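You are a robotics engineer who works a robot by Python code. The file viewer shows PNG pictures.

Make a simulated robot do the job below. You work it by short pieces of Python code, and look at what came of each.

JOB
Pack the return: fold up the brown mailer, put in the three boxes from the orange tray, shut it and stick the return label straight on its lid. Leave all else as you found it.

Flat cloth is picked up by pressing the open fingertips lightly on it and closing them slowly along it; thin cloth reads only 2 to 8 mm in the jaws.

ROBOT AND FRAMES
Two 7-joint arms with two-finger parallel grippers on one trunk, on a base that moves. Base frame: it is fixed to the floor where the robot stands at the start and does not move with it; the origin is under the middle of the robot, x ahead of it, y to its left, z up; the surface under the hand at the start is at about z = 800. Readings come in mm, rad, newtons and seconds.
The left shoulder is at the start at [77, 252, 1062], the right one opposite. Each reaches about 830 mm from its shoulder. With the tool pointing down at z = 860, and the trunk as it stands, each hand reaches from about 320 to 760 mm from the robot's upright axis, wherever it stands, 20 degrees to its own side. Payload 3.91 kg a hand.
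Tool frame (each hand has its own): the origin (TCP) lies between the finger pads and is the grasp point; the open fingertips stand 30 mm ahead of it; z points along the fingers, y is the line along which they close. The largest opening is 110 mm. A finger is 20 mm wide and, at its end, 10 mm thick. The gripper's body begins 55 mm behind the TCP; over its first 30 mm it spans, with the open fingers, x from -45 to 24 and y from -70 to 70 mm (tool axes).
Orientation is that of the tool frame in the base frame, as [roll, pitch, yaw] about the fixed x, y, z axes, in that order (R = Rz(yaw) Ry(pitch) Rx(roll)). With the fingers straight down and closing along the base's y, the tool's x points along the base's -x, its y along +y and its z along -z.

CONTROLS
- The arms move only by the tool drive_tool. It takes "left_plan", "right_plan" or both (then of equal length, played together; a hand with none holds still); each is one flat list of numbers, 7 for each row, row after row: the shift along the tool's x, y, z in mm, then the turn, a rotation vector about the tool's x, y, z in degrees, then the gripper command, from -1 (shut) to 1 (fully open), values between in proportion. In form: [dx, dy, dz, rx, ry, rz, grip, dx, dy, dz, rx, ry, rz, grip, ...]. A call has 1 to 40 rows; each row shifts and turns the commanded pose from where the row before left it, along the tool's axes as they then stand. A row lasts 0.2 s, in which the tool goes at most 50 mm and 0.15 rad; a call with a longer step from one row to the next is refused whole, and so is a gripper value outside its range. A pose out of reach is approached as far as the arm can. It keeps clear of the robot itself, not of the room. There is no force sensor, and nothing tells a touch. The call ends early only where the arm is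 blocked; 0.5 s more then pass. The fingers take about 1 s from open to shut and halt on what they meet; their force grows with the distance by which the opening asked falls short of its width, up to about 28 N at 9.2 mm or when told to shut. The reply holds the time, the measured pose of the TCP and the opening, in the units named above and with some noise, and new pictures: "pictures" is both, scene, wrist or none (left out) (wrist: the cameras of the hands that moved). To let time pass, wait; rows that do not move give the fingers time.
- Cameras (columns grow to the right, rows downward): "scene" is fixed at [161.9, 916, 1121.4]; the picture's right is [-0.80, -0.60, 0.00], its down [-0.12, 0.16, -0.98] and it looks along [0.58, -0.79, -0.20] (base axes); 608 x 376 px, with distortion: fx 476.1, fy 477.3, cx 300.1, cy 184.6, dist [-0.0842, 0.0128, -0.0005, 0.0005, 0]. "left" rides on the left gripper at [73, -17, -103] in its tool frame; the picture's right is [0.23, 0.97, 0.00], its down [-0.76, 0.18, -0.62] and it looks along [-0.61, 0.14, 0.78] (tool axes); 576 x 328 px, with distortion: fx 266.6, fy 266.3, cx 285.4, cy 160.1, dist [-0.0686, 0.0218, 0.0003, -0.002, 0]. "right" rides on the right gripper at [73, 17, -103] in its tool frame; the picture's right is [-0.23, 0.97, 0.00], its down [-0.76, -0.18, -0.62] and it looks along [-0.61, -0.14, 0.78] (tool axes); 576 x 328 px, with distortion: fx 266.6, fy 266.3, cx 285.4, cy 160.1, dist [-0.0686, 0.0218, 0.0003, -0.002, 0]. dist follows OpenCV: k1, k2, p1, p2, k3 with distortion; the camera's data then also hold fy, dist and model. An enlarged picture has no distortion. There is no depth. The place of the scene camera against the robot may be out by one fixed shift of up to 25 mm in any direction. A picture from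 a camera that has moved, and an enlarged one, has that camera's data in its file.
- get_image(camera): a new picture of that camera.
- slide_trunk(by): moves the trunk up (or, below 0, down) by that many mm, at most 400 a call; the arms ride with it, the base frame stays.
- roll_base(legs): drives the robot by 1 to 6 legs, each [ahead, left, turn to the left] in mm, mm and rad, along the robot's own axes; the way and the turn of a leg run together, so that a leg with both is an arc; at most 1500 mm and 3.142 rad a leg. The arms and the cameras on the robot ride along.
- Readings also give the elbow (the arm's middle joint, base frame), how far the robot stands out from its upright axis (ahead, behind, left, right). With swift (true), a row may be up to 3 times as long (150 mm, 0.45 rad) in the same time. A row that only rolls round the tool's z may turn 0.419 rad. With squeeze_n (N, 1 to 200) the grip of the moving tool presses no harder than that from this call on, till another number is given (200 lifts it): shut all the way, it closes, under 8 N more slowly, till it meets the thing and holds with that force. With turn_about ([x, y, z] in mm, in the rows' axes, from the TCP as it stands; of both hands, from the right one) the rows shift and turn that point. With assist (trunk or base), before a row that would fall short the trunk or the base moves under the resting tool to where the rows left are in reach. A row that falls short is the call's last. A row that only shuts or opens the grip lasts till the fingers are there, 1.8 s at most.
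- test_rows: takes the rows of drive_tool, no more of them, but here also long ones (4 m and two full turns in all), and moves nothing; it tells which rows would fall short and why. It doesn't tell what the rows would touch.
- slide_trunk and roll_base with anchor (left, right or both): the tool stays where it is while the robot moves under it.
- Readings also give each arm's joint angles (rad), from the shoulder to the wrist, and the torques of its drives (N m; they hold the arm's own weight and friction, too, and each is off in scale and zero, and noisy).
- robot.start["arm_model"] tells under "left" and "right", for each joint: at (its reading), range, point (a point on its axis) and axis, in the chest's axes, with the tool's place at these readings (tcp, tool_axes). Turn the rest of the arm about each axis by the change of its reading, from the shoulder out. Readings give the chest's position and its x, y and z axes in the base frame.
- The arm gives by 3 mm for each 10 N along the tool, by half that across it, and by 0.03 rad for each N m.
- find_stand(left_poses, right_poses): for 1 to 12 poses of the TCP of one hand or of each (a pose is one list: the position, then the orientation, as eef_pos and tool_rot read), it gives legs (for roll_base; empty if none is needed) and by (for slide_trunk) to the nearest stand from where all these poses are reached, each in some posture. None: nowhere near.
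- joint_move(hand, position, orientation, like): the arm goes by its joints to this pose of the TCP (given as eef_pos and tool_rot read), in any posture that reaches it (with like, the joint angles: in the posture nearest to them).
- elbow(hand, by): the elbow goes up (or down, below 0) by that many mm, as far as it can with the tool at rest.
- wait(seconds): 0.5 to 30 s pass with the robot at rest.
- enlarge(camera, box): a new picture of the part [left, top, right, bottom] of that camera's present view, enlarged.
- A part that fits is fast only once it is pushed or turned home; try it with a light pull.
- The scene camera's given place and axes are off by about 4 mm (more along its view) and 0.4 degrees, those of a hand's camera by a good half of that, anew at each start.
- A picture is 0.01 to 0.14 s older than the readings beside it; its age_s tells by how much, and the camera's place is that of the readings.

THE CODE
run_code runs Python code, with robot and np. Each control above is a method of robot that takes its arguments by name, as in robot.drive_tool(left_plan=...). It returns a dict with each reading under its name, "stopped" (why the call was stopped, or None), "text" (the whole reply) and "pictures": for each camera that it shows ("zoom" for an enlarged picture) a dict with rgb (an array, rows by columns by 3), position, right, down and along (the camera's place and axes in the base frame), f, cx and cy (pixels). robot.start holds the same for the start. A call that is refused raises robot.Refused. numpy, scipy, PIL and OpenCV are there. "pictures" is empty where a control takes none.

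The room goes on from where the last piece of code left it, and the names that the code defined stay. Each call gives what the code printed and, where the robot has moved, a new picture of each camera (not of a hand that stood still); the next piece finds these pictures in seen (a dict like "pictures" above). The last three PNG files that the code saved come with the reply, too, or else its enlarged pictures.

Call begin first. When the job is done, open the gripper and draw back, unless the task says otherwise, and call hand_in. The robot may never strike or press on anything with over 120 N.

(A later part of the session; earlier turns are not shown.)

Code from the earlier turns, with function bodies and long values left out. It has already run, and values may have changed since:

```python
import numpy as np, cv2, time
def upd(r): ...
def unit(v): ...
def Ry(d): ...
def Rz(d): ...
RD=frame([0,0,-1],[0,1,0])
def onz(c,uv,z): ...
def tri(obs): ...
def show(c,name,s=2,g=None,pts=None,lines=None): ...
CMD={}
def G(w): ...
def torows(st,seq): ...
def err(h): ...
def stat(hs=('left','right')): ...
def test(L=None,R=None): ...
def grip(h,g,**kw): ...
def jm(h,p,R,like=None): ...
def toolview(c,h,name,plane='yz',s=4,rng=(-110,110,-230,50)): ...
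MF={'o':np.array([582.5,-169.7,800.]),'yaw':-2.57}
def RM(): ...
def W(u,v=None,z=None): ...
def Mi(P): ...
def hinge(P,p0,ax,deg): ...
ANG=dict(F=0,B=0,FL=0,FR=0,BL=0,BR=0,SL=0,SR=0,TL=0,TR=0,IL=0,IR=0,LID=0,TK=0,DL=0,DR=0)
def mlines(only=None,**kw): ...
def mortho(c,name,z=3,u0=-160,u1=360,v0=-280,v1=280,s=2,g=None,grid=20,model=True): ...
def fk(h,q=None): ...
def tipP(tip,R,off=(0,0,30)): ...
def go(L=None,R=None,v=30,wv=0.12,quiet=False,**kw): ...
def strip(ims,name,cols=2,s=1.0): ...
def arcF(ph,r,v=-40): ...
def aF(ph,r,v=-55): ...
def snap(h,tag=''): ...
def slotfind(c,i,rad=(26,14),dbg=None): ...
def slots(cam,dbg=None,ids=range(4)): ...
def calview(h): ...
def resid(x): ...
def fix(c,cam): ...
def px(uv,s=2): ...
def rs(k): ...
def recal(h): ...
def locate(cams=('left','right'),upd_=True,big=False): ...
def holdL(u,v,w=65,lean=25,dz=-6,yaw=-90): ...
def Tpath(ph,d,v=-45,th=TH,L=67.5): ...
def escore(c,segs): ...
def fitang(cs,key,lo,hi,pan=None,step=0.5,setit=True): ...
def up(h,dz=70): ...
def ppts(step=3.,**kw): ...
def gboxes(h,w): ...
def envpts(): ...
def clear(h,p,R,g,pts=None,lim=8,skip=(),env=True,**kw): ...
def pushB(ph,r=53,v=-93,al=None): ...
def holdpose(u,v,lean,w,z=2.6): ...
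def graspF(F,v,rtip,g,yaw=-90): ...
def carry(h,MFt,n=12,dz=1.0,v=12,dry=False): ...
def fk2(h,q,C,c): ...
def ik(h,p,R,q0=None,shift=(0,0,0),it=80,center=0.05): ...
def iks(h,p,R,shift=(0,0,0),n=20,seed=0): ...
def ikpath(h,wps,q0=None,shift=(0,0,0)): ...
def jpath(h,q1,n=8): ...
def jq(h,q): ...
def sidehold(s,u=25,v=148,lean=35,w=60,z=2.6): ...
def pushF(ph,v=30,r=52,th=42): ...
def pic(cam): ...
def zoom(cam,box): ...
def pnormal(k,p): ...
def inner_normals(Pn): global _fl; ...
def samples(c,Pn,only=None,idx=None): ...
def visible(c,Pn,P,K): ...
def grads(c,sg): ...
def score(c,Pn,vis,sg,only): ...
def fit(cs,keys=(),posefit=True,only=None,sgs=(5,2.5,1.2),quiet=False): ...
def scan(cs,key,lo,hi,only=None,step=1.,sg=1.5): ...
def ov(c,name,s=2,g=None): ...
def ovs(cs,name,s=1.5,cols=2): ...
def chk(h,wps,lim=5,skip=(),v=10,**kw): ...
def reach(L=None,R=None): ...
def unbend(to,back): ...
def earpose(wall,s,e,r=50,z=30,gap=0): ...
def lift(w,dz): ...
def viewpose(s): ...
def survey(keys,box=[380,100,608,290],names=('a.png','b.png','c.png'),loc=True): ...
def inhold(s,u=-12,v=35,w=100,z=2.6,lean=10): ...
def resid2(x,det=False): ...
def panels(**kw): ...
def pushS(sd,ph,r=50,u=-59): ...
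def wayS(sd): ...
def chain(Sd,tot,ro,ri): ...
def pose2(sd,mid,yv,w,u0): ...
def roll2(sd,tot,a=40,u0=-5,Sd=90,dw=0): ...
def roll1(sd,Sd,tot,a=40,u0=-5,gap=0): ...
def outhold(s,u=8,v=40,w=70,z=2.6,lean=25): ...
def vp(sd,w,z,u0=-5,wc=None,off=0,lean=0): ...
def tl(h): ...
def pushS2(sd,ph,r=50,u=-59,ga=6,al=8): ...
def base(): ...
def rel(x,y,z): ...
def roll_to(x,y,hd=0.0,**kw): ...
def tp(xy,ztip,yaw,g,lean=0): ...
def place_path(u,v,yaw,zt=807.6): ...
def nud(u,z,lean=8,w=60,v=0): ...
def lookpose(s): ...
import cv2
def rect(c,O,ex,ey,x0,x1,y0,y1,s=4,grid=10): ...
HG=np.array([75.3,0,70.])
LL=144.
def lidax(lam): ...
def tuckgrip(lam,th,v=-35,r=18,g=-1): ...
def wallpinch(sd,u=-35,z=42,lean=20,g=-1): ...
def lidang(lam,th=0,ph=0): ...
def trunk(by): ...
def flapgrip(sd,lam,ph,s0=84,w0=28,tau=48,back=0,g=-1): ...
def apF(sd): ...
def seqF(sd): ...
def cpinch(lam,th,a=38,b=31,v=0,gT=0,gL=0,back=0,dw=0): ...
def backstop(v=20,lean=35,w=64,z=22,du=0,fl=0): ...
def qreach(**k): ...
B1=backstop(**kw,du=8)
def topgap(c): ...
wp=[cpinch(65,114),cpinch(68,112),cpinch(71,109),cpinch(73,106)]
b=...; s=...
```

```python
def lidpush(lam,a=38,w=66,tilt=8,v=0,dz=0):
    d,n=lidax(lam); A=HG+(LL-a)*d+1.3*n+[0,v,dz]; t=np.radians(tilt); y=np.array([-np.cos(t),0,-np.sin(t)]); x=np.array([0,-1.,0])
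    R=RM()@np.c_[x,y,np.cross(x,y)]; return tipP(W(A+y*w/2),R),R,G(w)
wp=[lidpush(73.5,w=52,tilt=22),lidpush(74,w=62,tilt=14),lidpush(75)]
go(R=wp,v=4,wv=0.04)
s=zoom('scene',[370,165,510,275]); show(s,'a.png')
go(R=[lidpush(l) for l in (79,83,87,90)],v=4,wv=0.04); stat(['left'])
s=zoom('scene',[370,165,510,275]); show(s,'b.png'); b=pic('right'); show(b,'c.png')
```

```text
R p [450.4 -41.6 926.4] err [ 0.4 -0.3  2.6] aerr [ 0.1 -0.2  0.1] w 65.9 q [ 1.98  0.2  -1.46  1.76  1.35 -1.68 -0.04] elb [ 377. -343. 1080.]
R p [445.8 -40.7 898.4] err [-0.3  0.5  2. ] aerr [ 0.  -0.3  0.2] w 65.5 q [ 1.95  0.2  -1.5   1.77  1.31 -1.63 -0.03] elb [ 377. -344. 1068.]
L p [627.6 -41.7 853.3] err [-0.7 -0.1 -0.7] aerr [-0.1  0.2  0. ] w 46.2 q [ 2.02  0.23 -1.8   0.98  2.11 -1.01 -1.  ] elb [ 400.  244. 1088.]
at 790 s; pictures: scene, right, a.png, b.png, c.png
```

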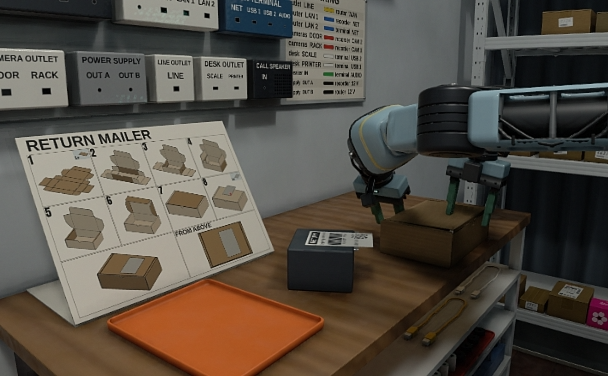

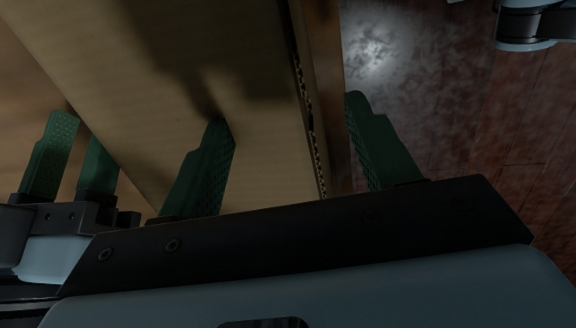

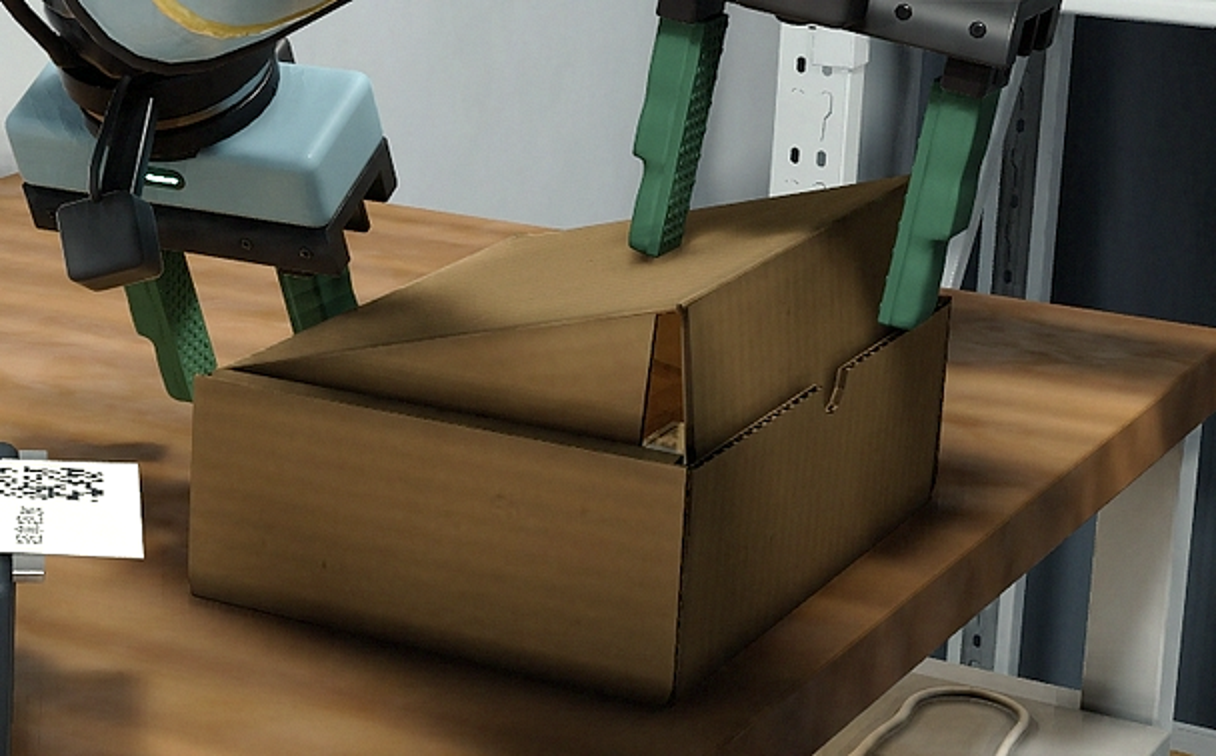

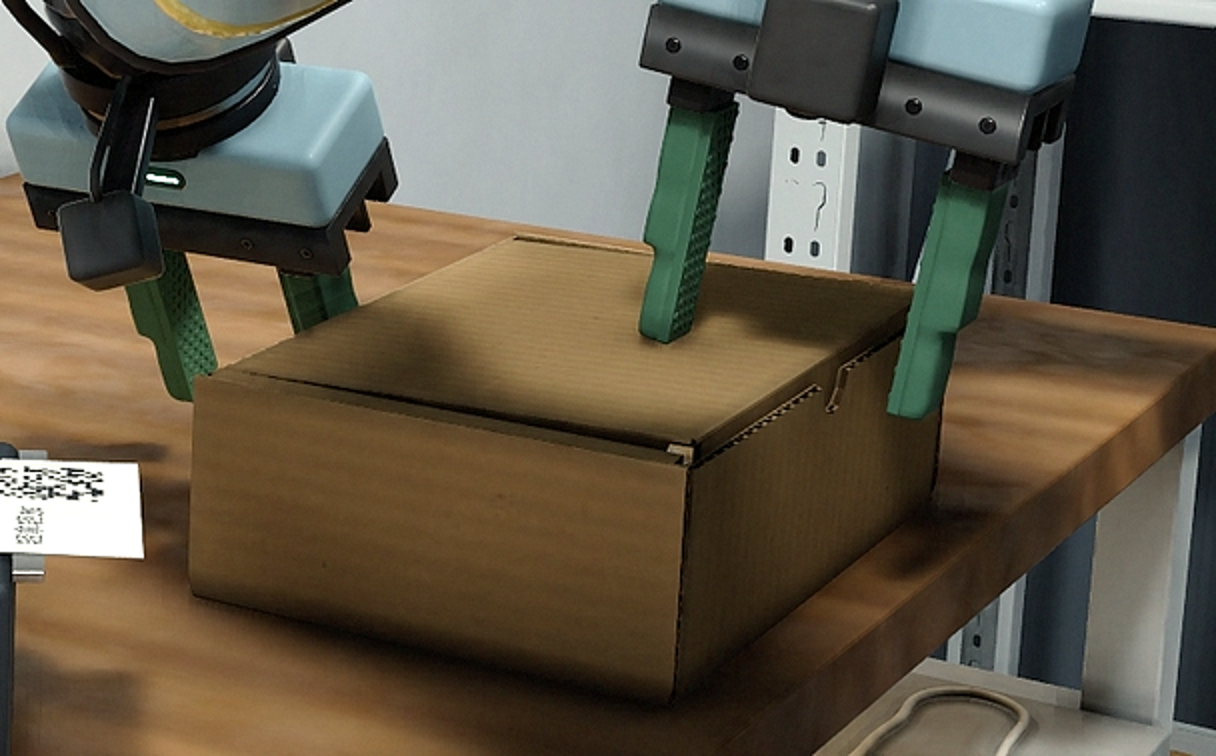

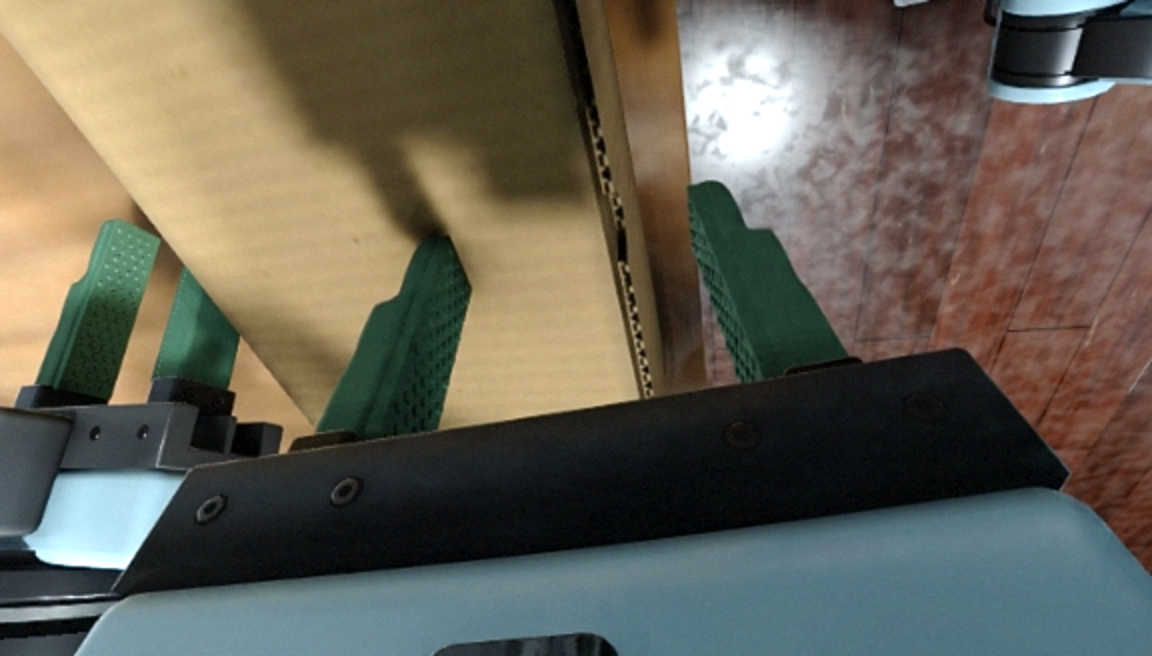

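```python
for dz in (-3,-6,-9):
    go(R=[lidpush(90,dz=dz)],v=2)
    if dz==-6: s=zoom('scene',[370,165,510,275]); show(s,'a.png')
    if err('right')[0][2]>5: break
s=zoom('scene',[370,165,510,275]); show(s,'b.png')
```

```text
R p [446.4 -41.7 894.1] err [ 0.3 -0.5  0.7] aerr [ 0.  -0.3  0.2] w 65.8 q [ 1.94  0.2  -1.51  1.77  1.31 -1.63 -0.03] elb [ 373. -348. 1067.]
R p [445.8 -41.3 892.6] err [-0.3 -0.1  2.2] aerr [ 0.  -0.3  0.1] w 65.4 q [ 1.94  0.2  -1.51  1.76  1.3  -1.62 -0.03] elb [ 373. -346. 1064.]
R p [445.6 -41.3 892.1] err [-0.5 -0.1  4.7] aerr [ 0.  -0.5  0.1] w 65.7 q [ 1.94  0.2  -1.51  1.77  1.3  -1.62 -0.03] elb [ 373. -345. 1066.]
at 792 s; pictures: scene, right, a.png, b.png
```

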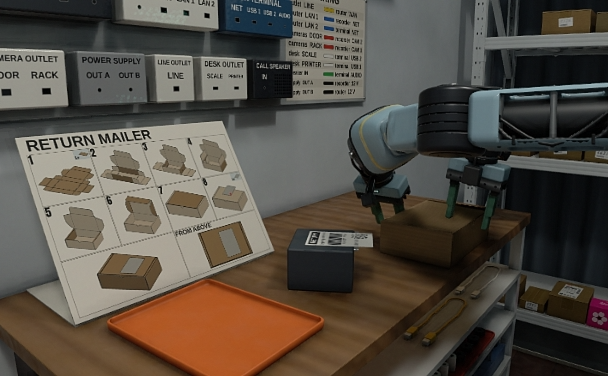

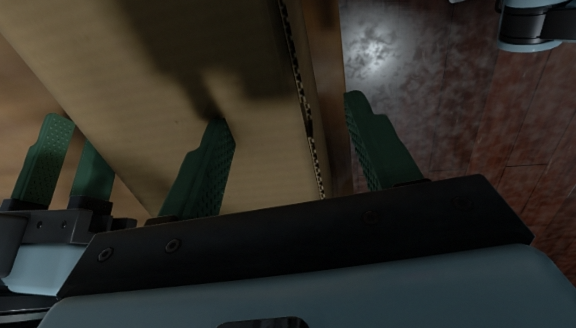

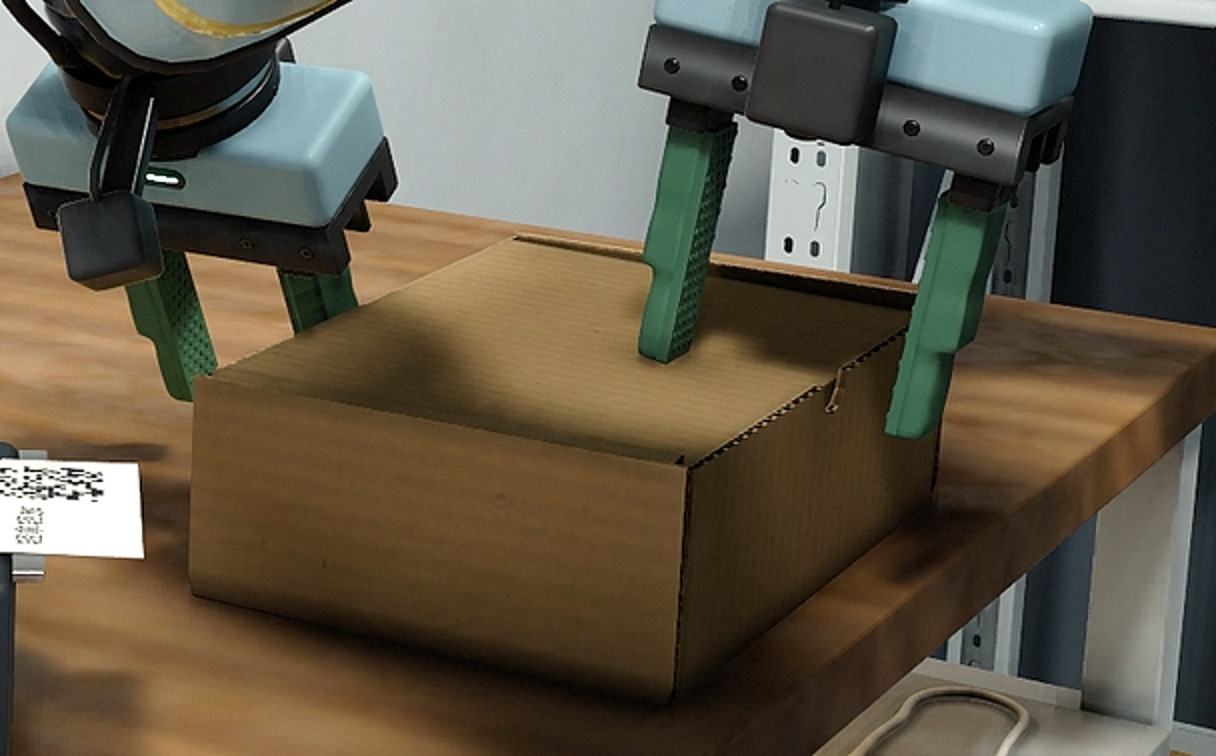

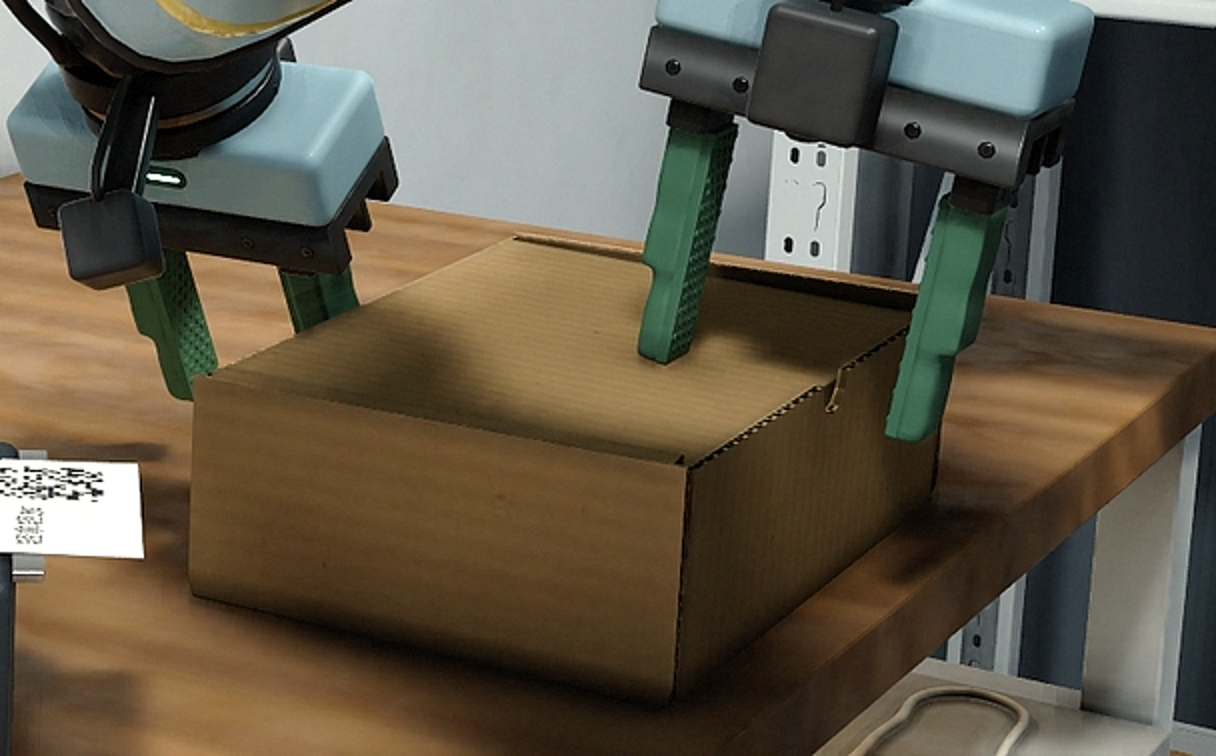

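```python
upd(robot.wait(seconds=3))
go(R=[lidpush(90,dz=-3),lidpush(90,dz=4)],v=2)
s=zoom('scene',[370,165,510,275]); show(s,'a.png')
go(R=[lidpush(90,dz=25)],v=8)
upd(robot.wait(seconds=10))
s=zoom('scene',[370,165,510,275]); show(s,'b.png')
```

```text
R p [446.7 -42.1 901.1] err [ 0.6 -0.9  0.7] aerr [-0.  -0.1  0.2] w 65.7 q [ 1.95  0.2  -1.5   1.77  1.32 -1.64 -0.03] elb [ 376. -346. 1069.]
R p [447.2 -42.6 922.5] err [ 1.1 -1.4  1.1] aerr [-0.  -0.1  0.2] w 65.7 q [ 1.98  0.2  -1.46  1.77  1.35 -1.67 -0.04] elb [ 378. -348. 1082.]
at 807 s; pictures: scene, right, a.png, b.png
```

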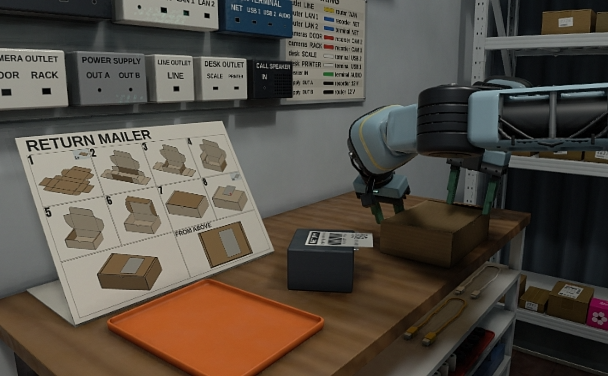

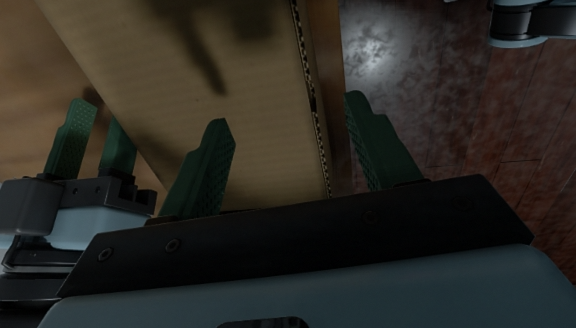

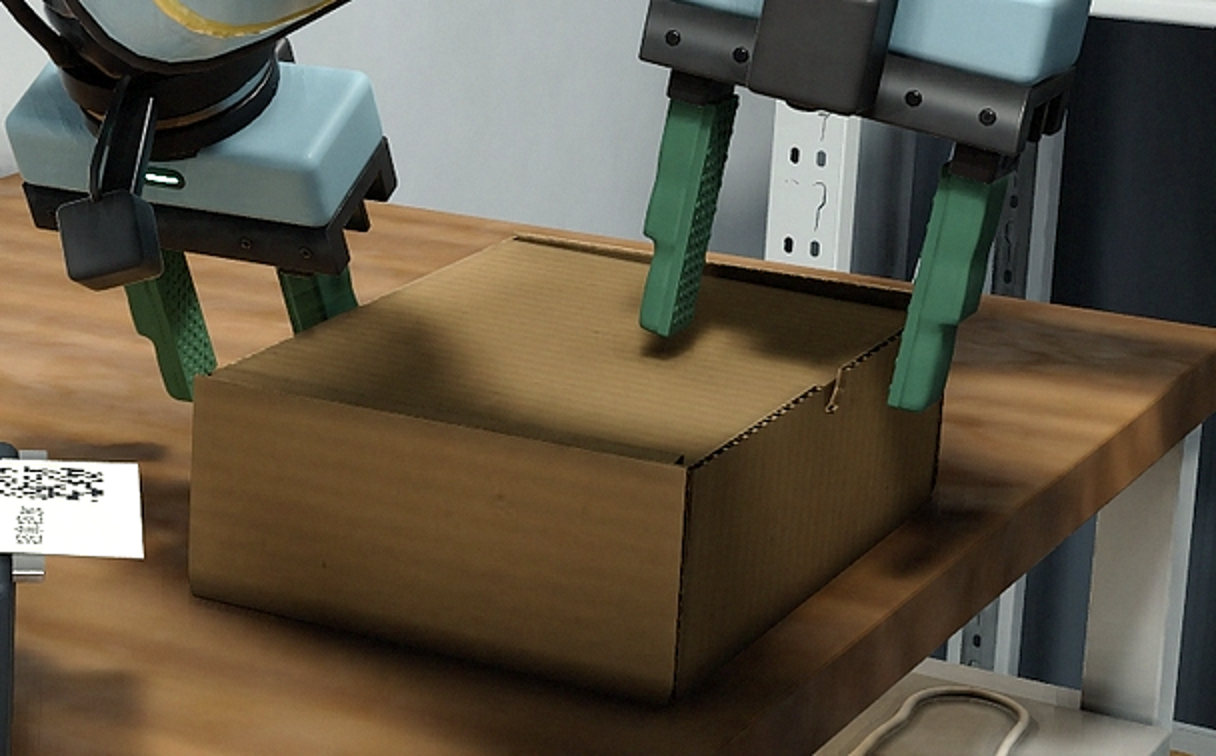

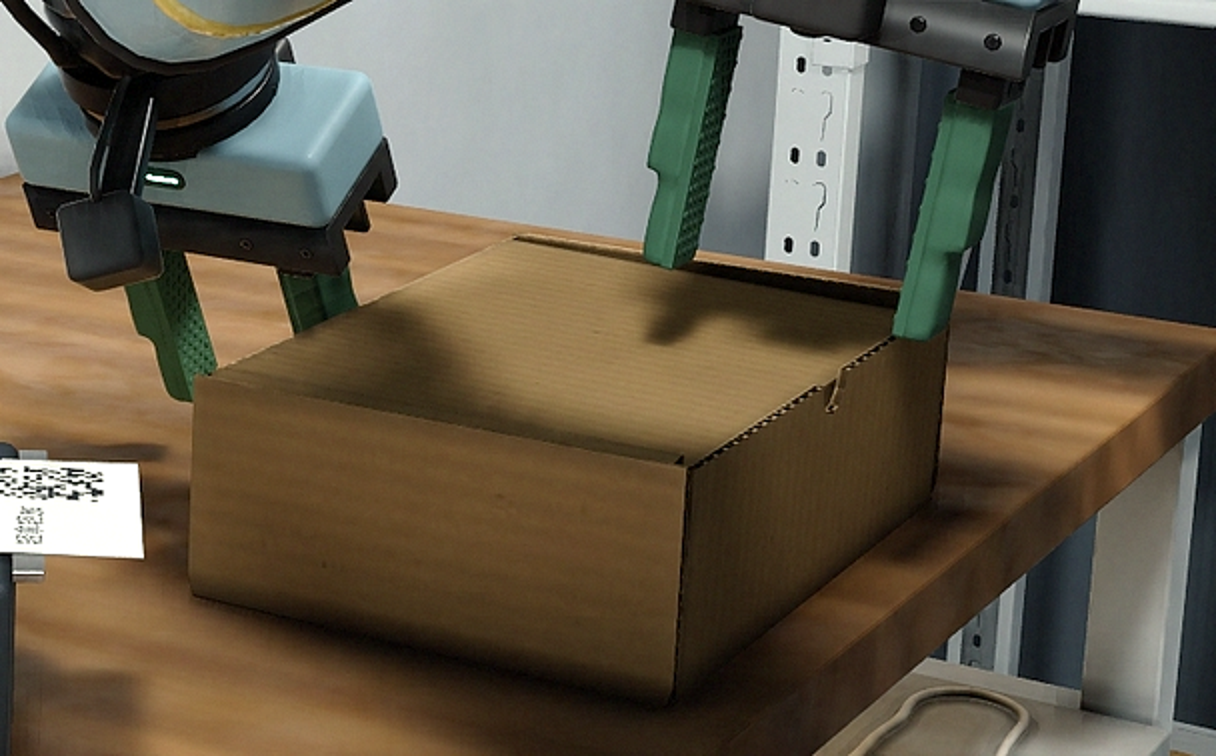

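```python
ANG.update(lidang(91.5,90,88))
go(L=[B1],v=6); wp=[(B1[0]+RM()@[0,45,75],B1[1],B1[2]),(W(110,120,175),B1[1],G(64)),(np.array([500.,200,1020]),Rz(10)@Ry(3)@RD,1)]
wr=[lift(lidpush(90,dz=25),60),viewpose(-1)]
if reach(L=wp): go(L=wp,v=25,wv=0.13)
if reach(R=wr): go(R=wr,v=25,wv=0.13)
l1=zoom('left',[180,10,400,190]); show(l1,'a.png'); ls_=zoom('scene',[280,215,385,295]); show(ls_,'b.png')
b=pic('right'); ov(b,'c.png')
H=cv2.getPerspectiveTransform(np.float32([(525,519),(738,459),(799,615),(590,691)]),np.float32([(75,118),(75,-118),(-75,-118),(-75,118)]))
print(cv2.perspectiveTransform(np.float32([[(627,512),(694,492),(742,613),(676,638)]]),H))
```

```text
L p [634.8 -41.6 852.5] err [-0.7  0.2 -1.5] aerr [-0.1  0.3  0. ] w 46.2 q [ 2.01  0.21 -1.79  0.92  2.12 -1.04 -1.03] elb [ 396.  235. 1086.]
L p [ 499.7  201.1 1019.3] err [-0.3  1.1 -0.7] aerr [-0.2  0.1  0.4] w 110.0 q [ 2.65  0.8  -2.06  1.75  1.99 -1.48  1.05] elb [ 294.  422. 1235.]
R p [ 450.3 -175.  1051. ] err [0.7 1.4 1. ] aerr [-0.  -0.1  0.2] w 109.5 q [ 2.25  0.54 -1.4   1.82  1.78 -1.79  0.87] elb [ 333. -452. 1170.]
[[[ 57.01  18.74]
  [ 57.43 -57.14]
  [-56.44 -58.25]
  [-57.79  18.1 ]]]
at 816 s; pictures: scene, right, left, a.png, b.png, c.png
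```

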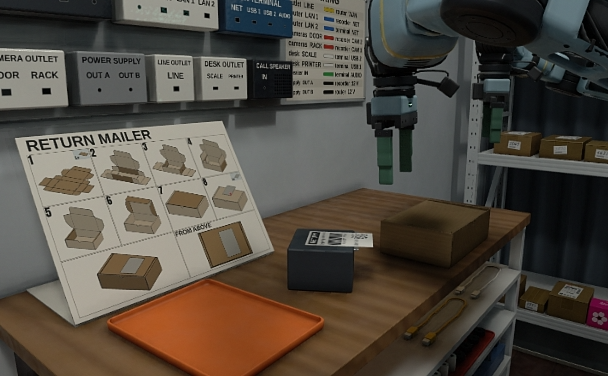

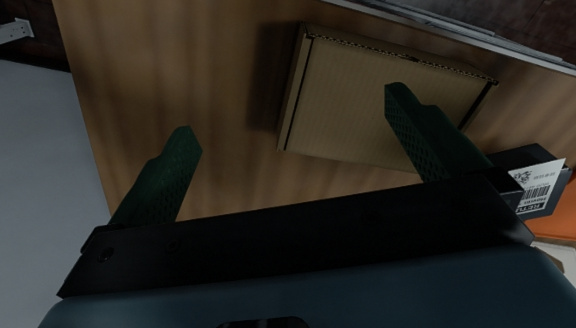

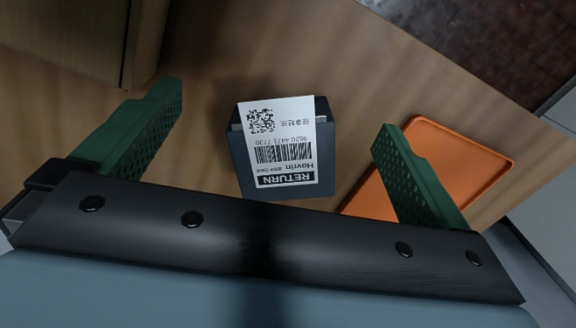

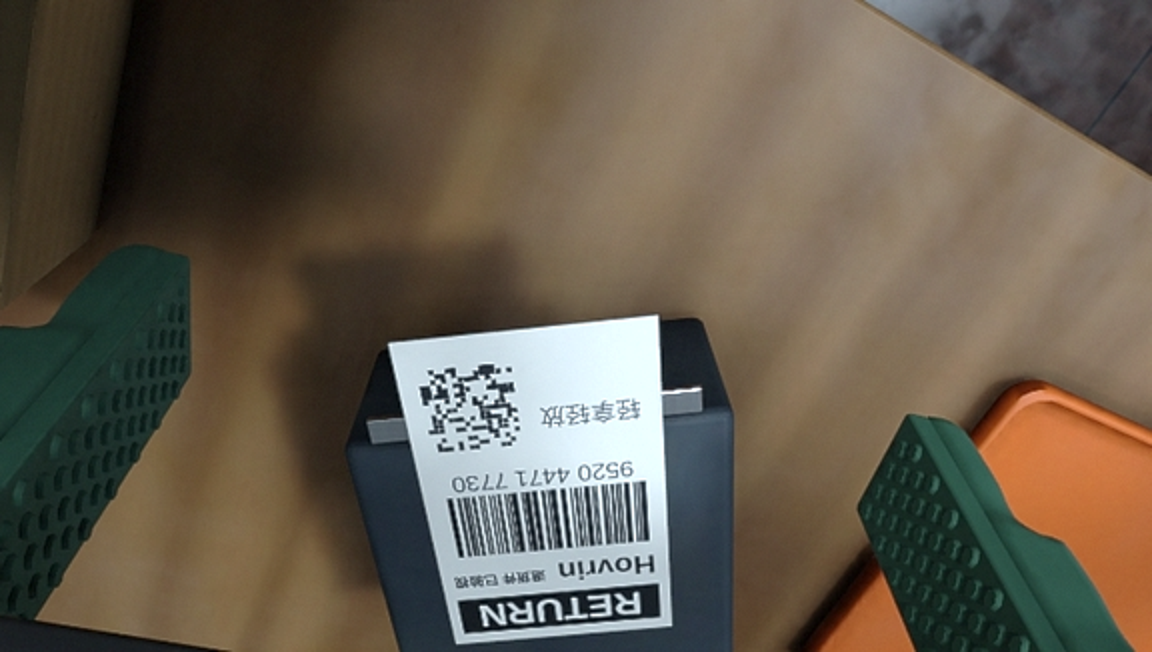

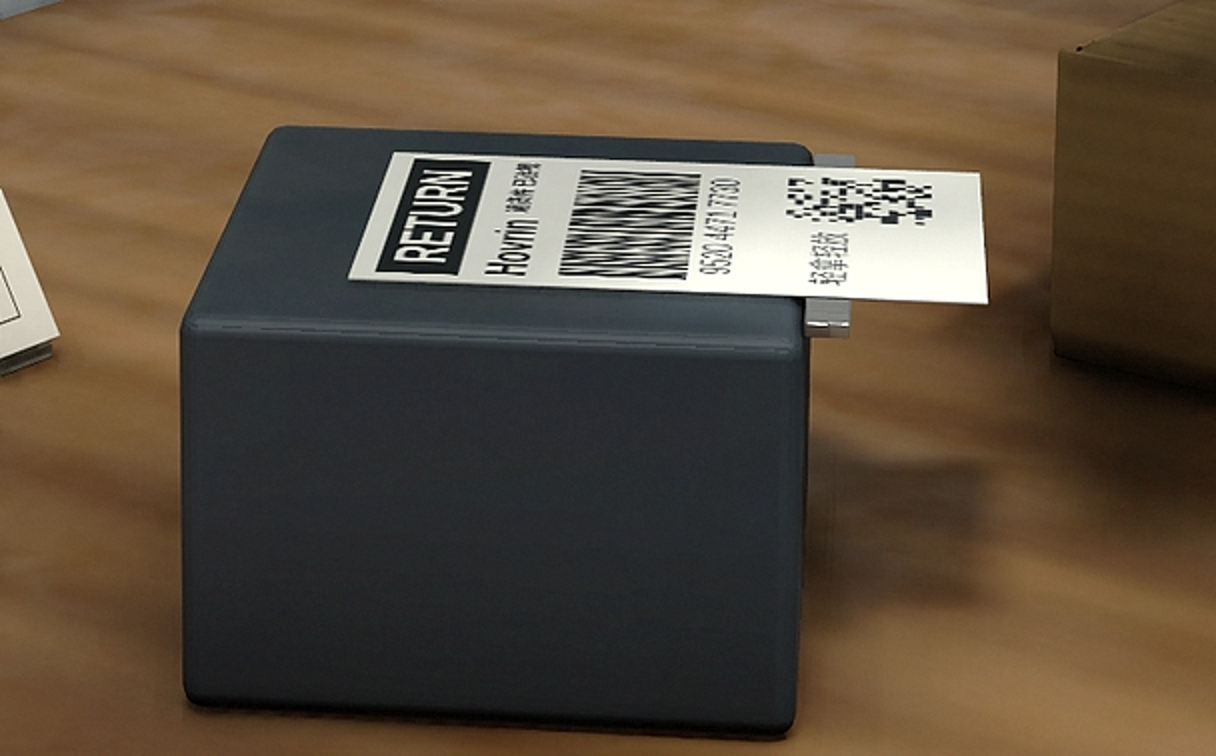

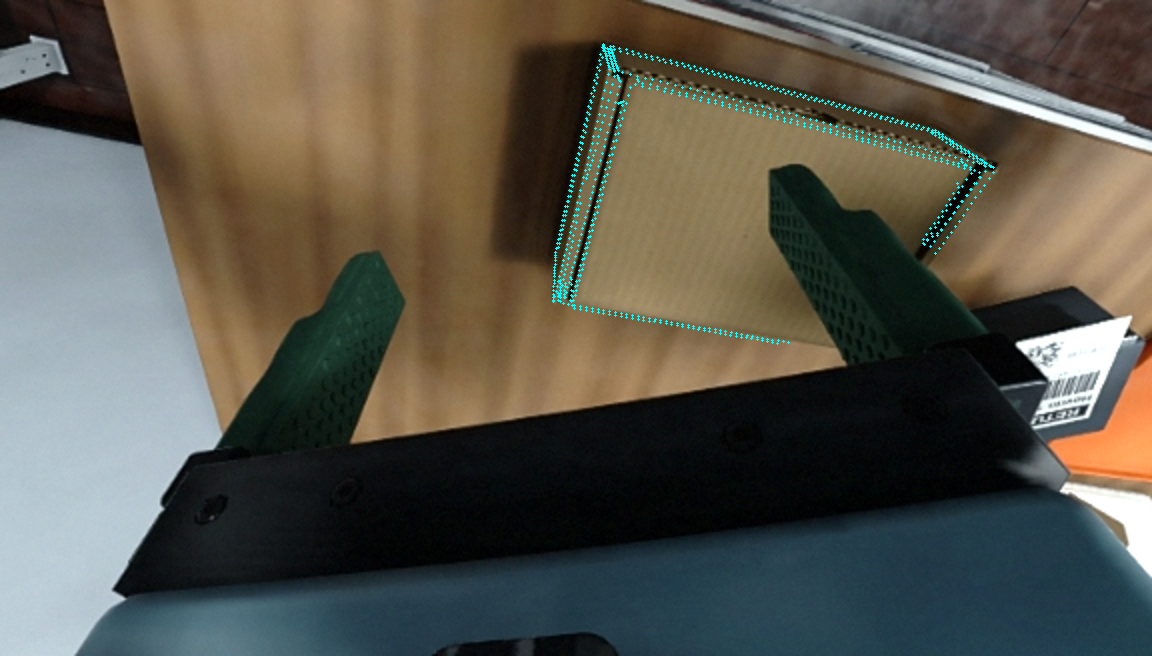

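```python
o=[((388,343),(980,172)),((658,315),(988,303)),((672,626),(349,279)),((456,644),(394,152)),((702,388),(850,322)),((368,421),(855,155))]
T_=[tri([(l1,px(a_)),(ls_,px(b_))]) for a_,b_ in o]
for t in T_: print(t)
P=np.array([t[0] for t in T_]); LC=P[:4]
fe=(LC[0]+LC[1])/2; ld=unit((LC[2]+LC[3])/2-fe); print('free end',fe,'dir',ld,np.degrees(np.arctan2(ld[1],ld[0])),'len',np.linalg.norm((LC[2]+LC[3])/2-fe),'wid',np.linalg.norm(LC[0]-LC[1]),'bar',(P[4:]-fe)@ld)
Q=np.array([np.ravel(onz(l1,px(a_),LC[:,2].mean())) for a_,_ in o[:4]]); print(Q,np.degrees(np.arctan2(*((Q[2]+Q[3]-Q[0]-Q[1])[1::-1]))))
```

```text
(array([556.12, 173.15, 875.7 ]), [0.5, 0.5])
(array([518.74, 239.92, 875.4 ]), [0.6, 0.6])
(array([618.19, 295.51, 875.77]), [0.7, 0.7])
(array([655.51, 228.95, 875.98]), [0.4, 0.4])
(array([533.9 , 262.05, 875.07]), [0.6, 0.6])
(array([582.72, 175.03, 874.87]), [0.5, 0.5])
free end [537.43 206.53 875.55] dir [0.87 0.49 0.  ] 29.260822002258575 len 113.95910238558551 wid 76.52482491972098 bar [24.05 24.11]
[[556.65 173.31 875.71]
 [519.26 240.09 875.71]
 [619.11 295.97 875.71]
 [656.26 229.18 875.71]] 29.25884170833692
at 816 s; pictures: none, as the robot has not moved
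```

```python
FE=np.array([537.6,206.7,875.6]); AZ=29.26; LD=Rz(AZ)@np.array([1.,0,0])
def hor(tipxyz,az,pitch=0,g=-1):
    R=Rz(az)@Ry(-(90-pitch))@Rz(-90)@RD; return tipP(tipxyz,R),R,g
def lab(din,dz=0,g=-1,pitch=0): return hor(FE+LD*din+[0,0,dz],AZ,pitch,g)
wl=[(np.array([470.,200,990]),Rz(15)@Ry(-30)@Rz(-50)@RD,G(30)),lab(-45,45,G(24),25),lab(-30,0,G(24)),lab(-5,0,G(24)),lab(18,0,G(24))]
chk('left',wl,lim=10); print(reach(L=wl)); 
out=[lab(-20),lab(-80,2)]; print(reach(L=wl+out)); chk('left',wl+out,lim=10)
pl=[lab(-60,50),hor(W(-45,120,125),10,3),hor(W(-36,-18,110),MF['yaw'],6),hor(W(-36,-18,82),MF['yaw'],8),hor(W(-70,-18,82),MF['yaw'],8)]
print(reach(L=wl+out+pl))
```

```text
chk left {}
left hand would fall short: row 5, 6, 7 (row 5: joint 3, 6 at its end (1 is at the shoulder); short by 21.0 mm and 0.157 rad; another posture of the arm reaches the last pose; with assist the robot looks for a place from which the rows are in reach)
False
left hand would fall short: row 5, 6, 7, 8, 9 (row 5: joint 3, 6 at its end (1 is at the shoulder); short by 21.0 mm and 0.157 rad; another posture of the arm reaches the last pose; with assist the robot looks for a place from which the rows are in reach)
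False
chk left {('tip+', 'disp'): 5.6, ('tip-', 'disp'): 6.2}
left hand would fall short: row 5, 6, 7, 8, 9, 10, 11, 12, 14 (row 5: joint 3, 6 at its end (1 is at the shoulder); short by 21.0 mm and 0.157 rad; another posture of the arm reaches the last pose; with assist the robot looks for a place from which the rows are in reach)
False
at 816 s; pictures: scene
```

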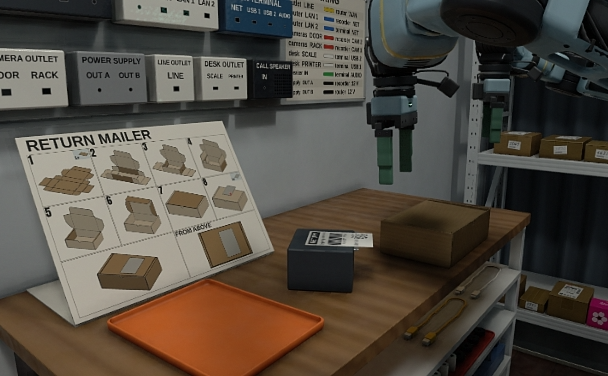

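```python
roll_to(-90,-180,base()[2])
wl=[(np.array([450.,150,990]),Rz(15)@Ry(-30)@Rz(-50)@RD,G(30)),lab(-45,45,G(24),25),lab(-30,0,G(24)),lab(-5,0,G(24)),lab(18,0,G(24))]
chk('left',wl,lim=10); print(qreach(L=wl),qreach(L=wl+out),qreach(L=wl+out+pl))
```

```text
None [ -91.5  -177.6    -0.04]
recal left [0.6 0.3 0.3] [-0.02  0.03  0.03]
recal right [ 0.7 -0.4 -0.2] [ 0.01 -0.03 -0.  ]
L p [ 425.1   66.6 1020. ] err [-0.6  1.1 -0.3] aerr [-0.1  0.1  0.1] w 110.0 q [ 2.63  0.8  -2.04  1.76  1.98 -1.48  1.05] elb [ 219.  284. 1237.]
R p [ 375.9 -312.2 1051.9] err [ 0.1 -0.7  1. ] aerr [-0.  0.  0.] w 109.5 q [ 2.24  0.54 -1.4   1.82  1.78 -1.79  0.87] elb [ 263. -589. 1166.]
chk left {}
(True, '') (True, '') (True, '')
at 823 s; pictures: scene, right, left
```

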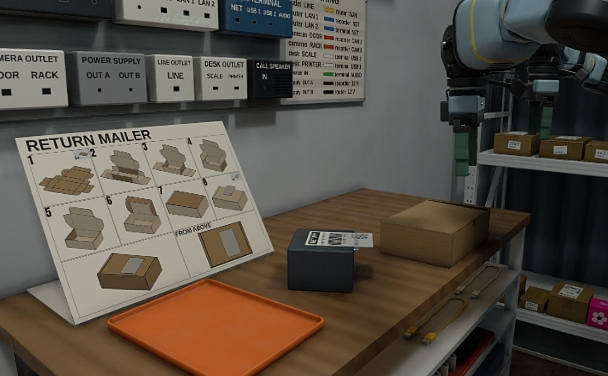

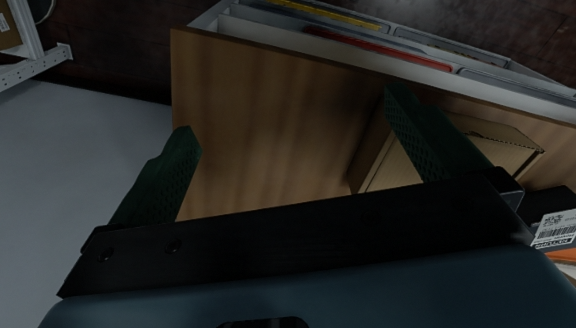

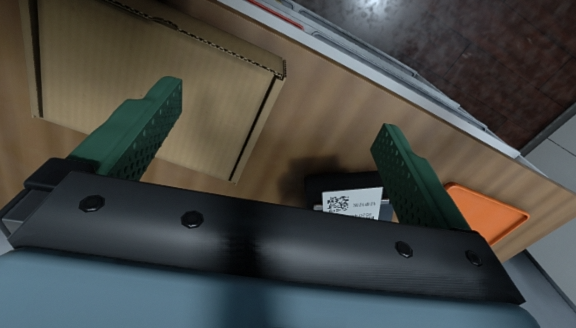

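```python
go(L=wl[:3],v=25,wv=0.12); go(L=wl[3:4],v=10)
a=pic('left'); show(a,'a.png'); s=zoom('scene',[320,205,450,300]); show(s,'b.png')
```

```text
L p [484.6 176.4 875.5] err [-0.7 -1.  -0.1] aerr [-0.1  0.   0.3] w 23.9 q [ 1.89  0.92 -2.13  1.96 -0.32 -1.74  0.6 ] elb [ 214.  313. 1055.]
L p [507.5 189.5 875.7] err [ 0.4 -0.1  0.1] aerr [-0.1  0.2  0.1] w 23.9 q [ 1.89  0.92 -2.11  1.89 -0.31 -1.65  0.6 ] elb [ 217.  311. 1058.]
at 828 s; pictures: scene, left, a.png, b.png
```

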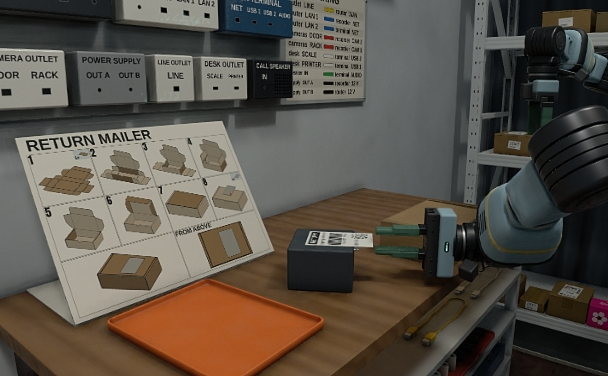

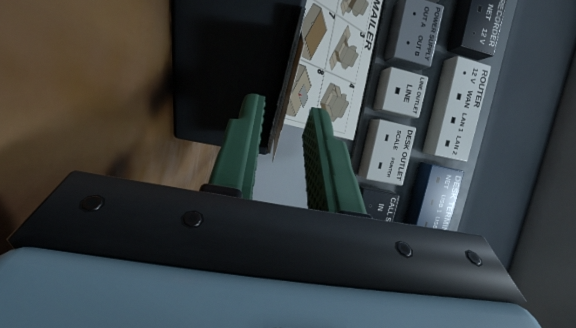

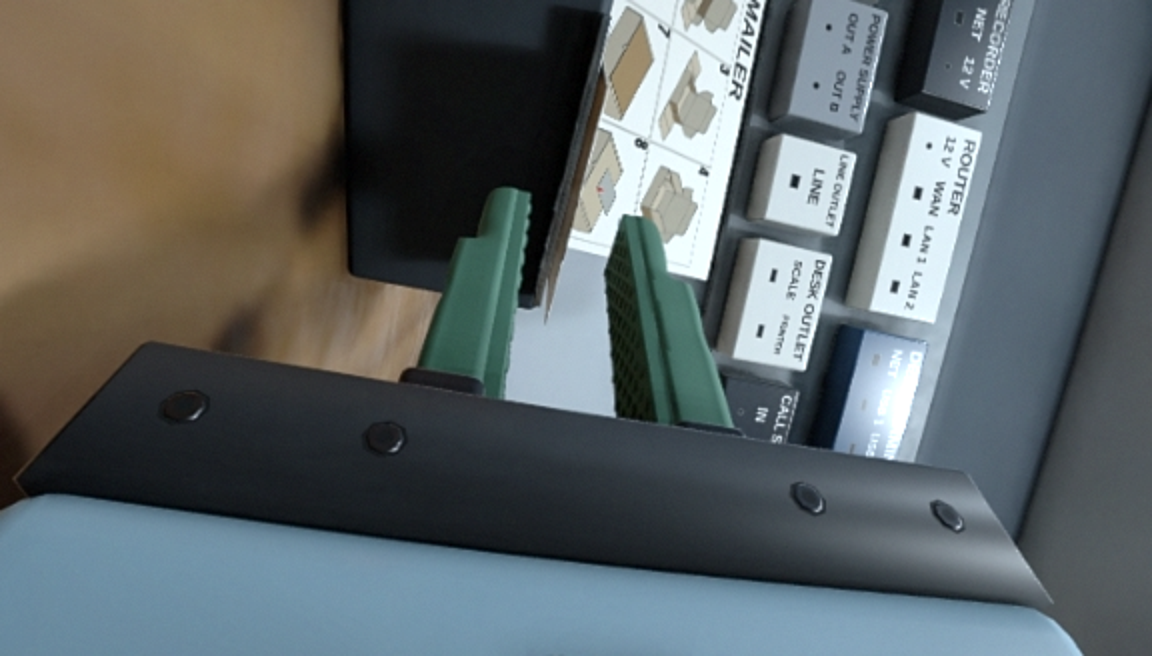

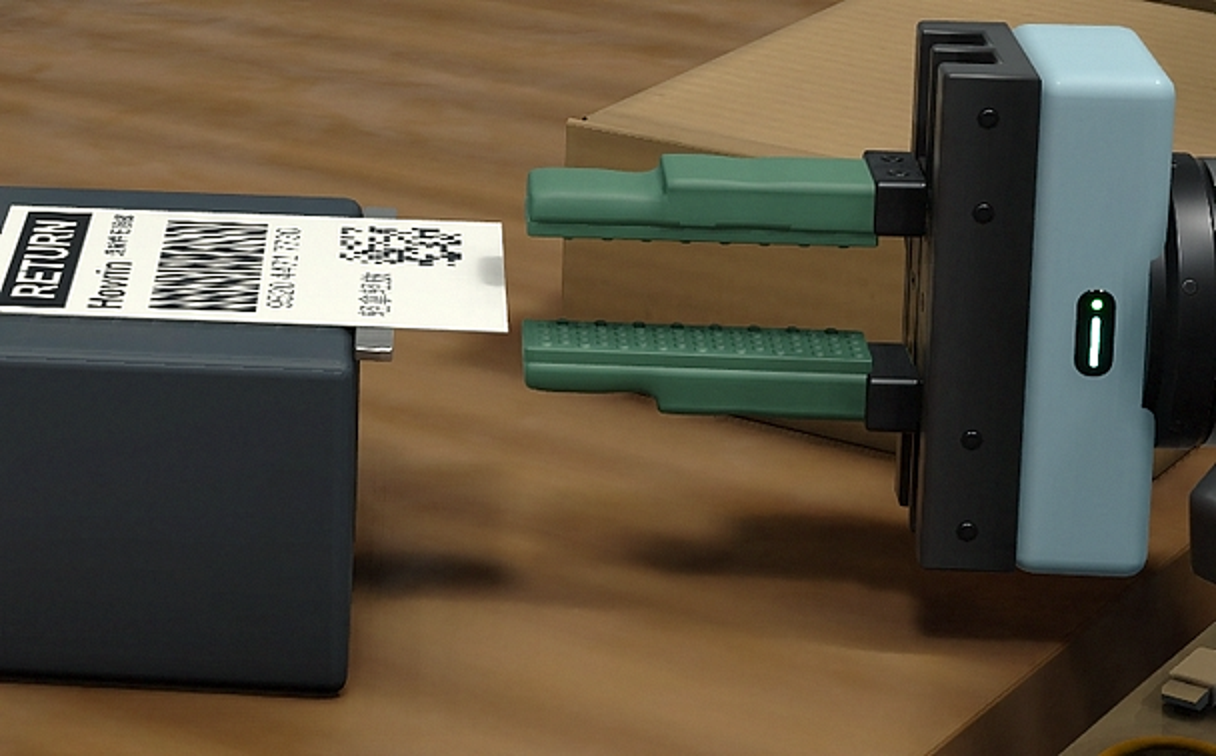

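```python
go(L=[lab(18,0,G(24))],v=6); go(L=[lab(18,0,G(8))],v=6,quiet=True); grip('left',G(8)); grip('left',-1)
s=zoom('scene',[280,205,420,300]); show(s,'a.png')
go(L=[lab(10,0.5)],v=2)
s=zoom('scene',[280,205,420,300]); show(s,'b.png')
```

```text
L p [527.  200.5 874.2] err [-0.1 -0.3 -1.4] aerr [-0.   0.3  0.1] w 23.9 q [ 1.9   0.91 -2.1   1.82 -0.3  -1.58  0.61] elb [ 219.  312. 1057.]
L p [527.  200.4 874.2] err [-0.1 -0.4 -1.4] aerr [-0.   0.3  0.1] w 8.2 q [ 1.9   0.91 -2.1   1.82 -0.3  -1.58  0.61] elb [ 219.  312. 1057.]
L p [527.7 200.1 876.3] err [ 0.6 -0.7  0.7] aerr [0.  0.2 0.1] w 0.0 q [ 1.9   0.91 -2.1   1.82 -0.3  -1.58  0.61] elb [ 219.  312. 1057.]
L p [519.4 195.9 875.2] err [-0.8 -1.  -0.9] aerr [0.1 0.1 0.1] w 0.0 q [ 1.89  0.91 -2.1   1.84 -0.31 -1.61  0.6 ] elb [ 215.  313. 1056.]
at 832 s; pictures: scene, left, a.png, b.png
```

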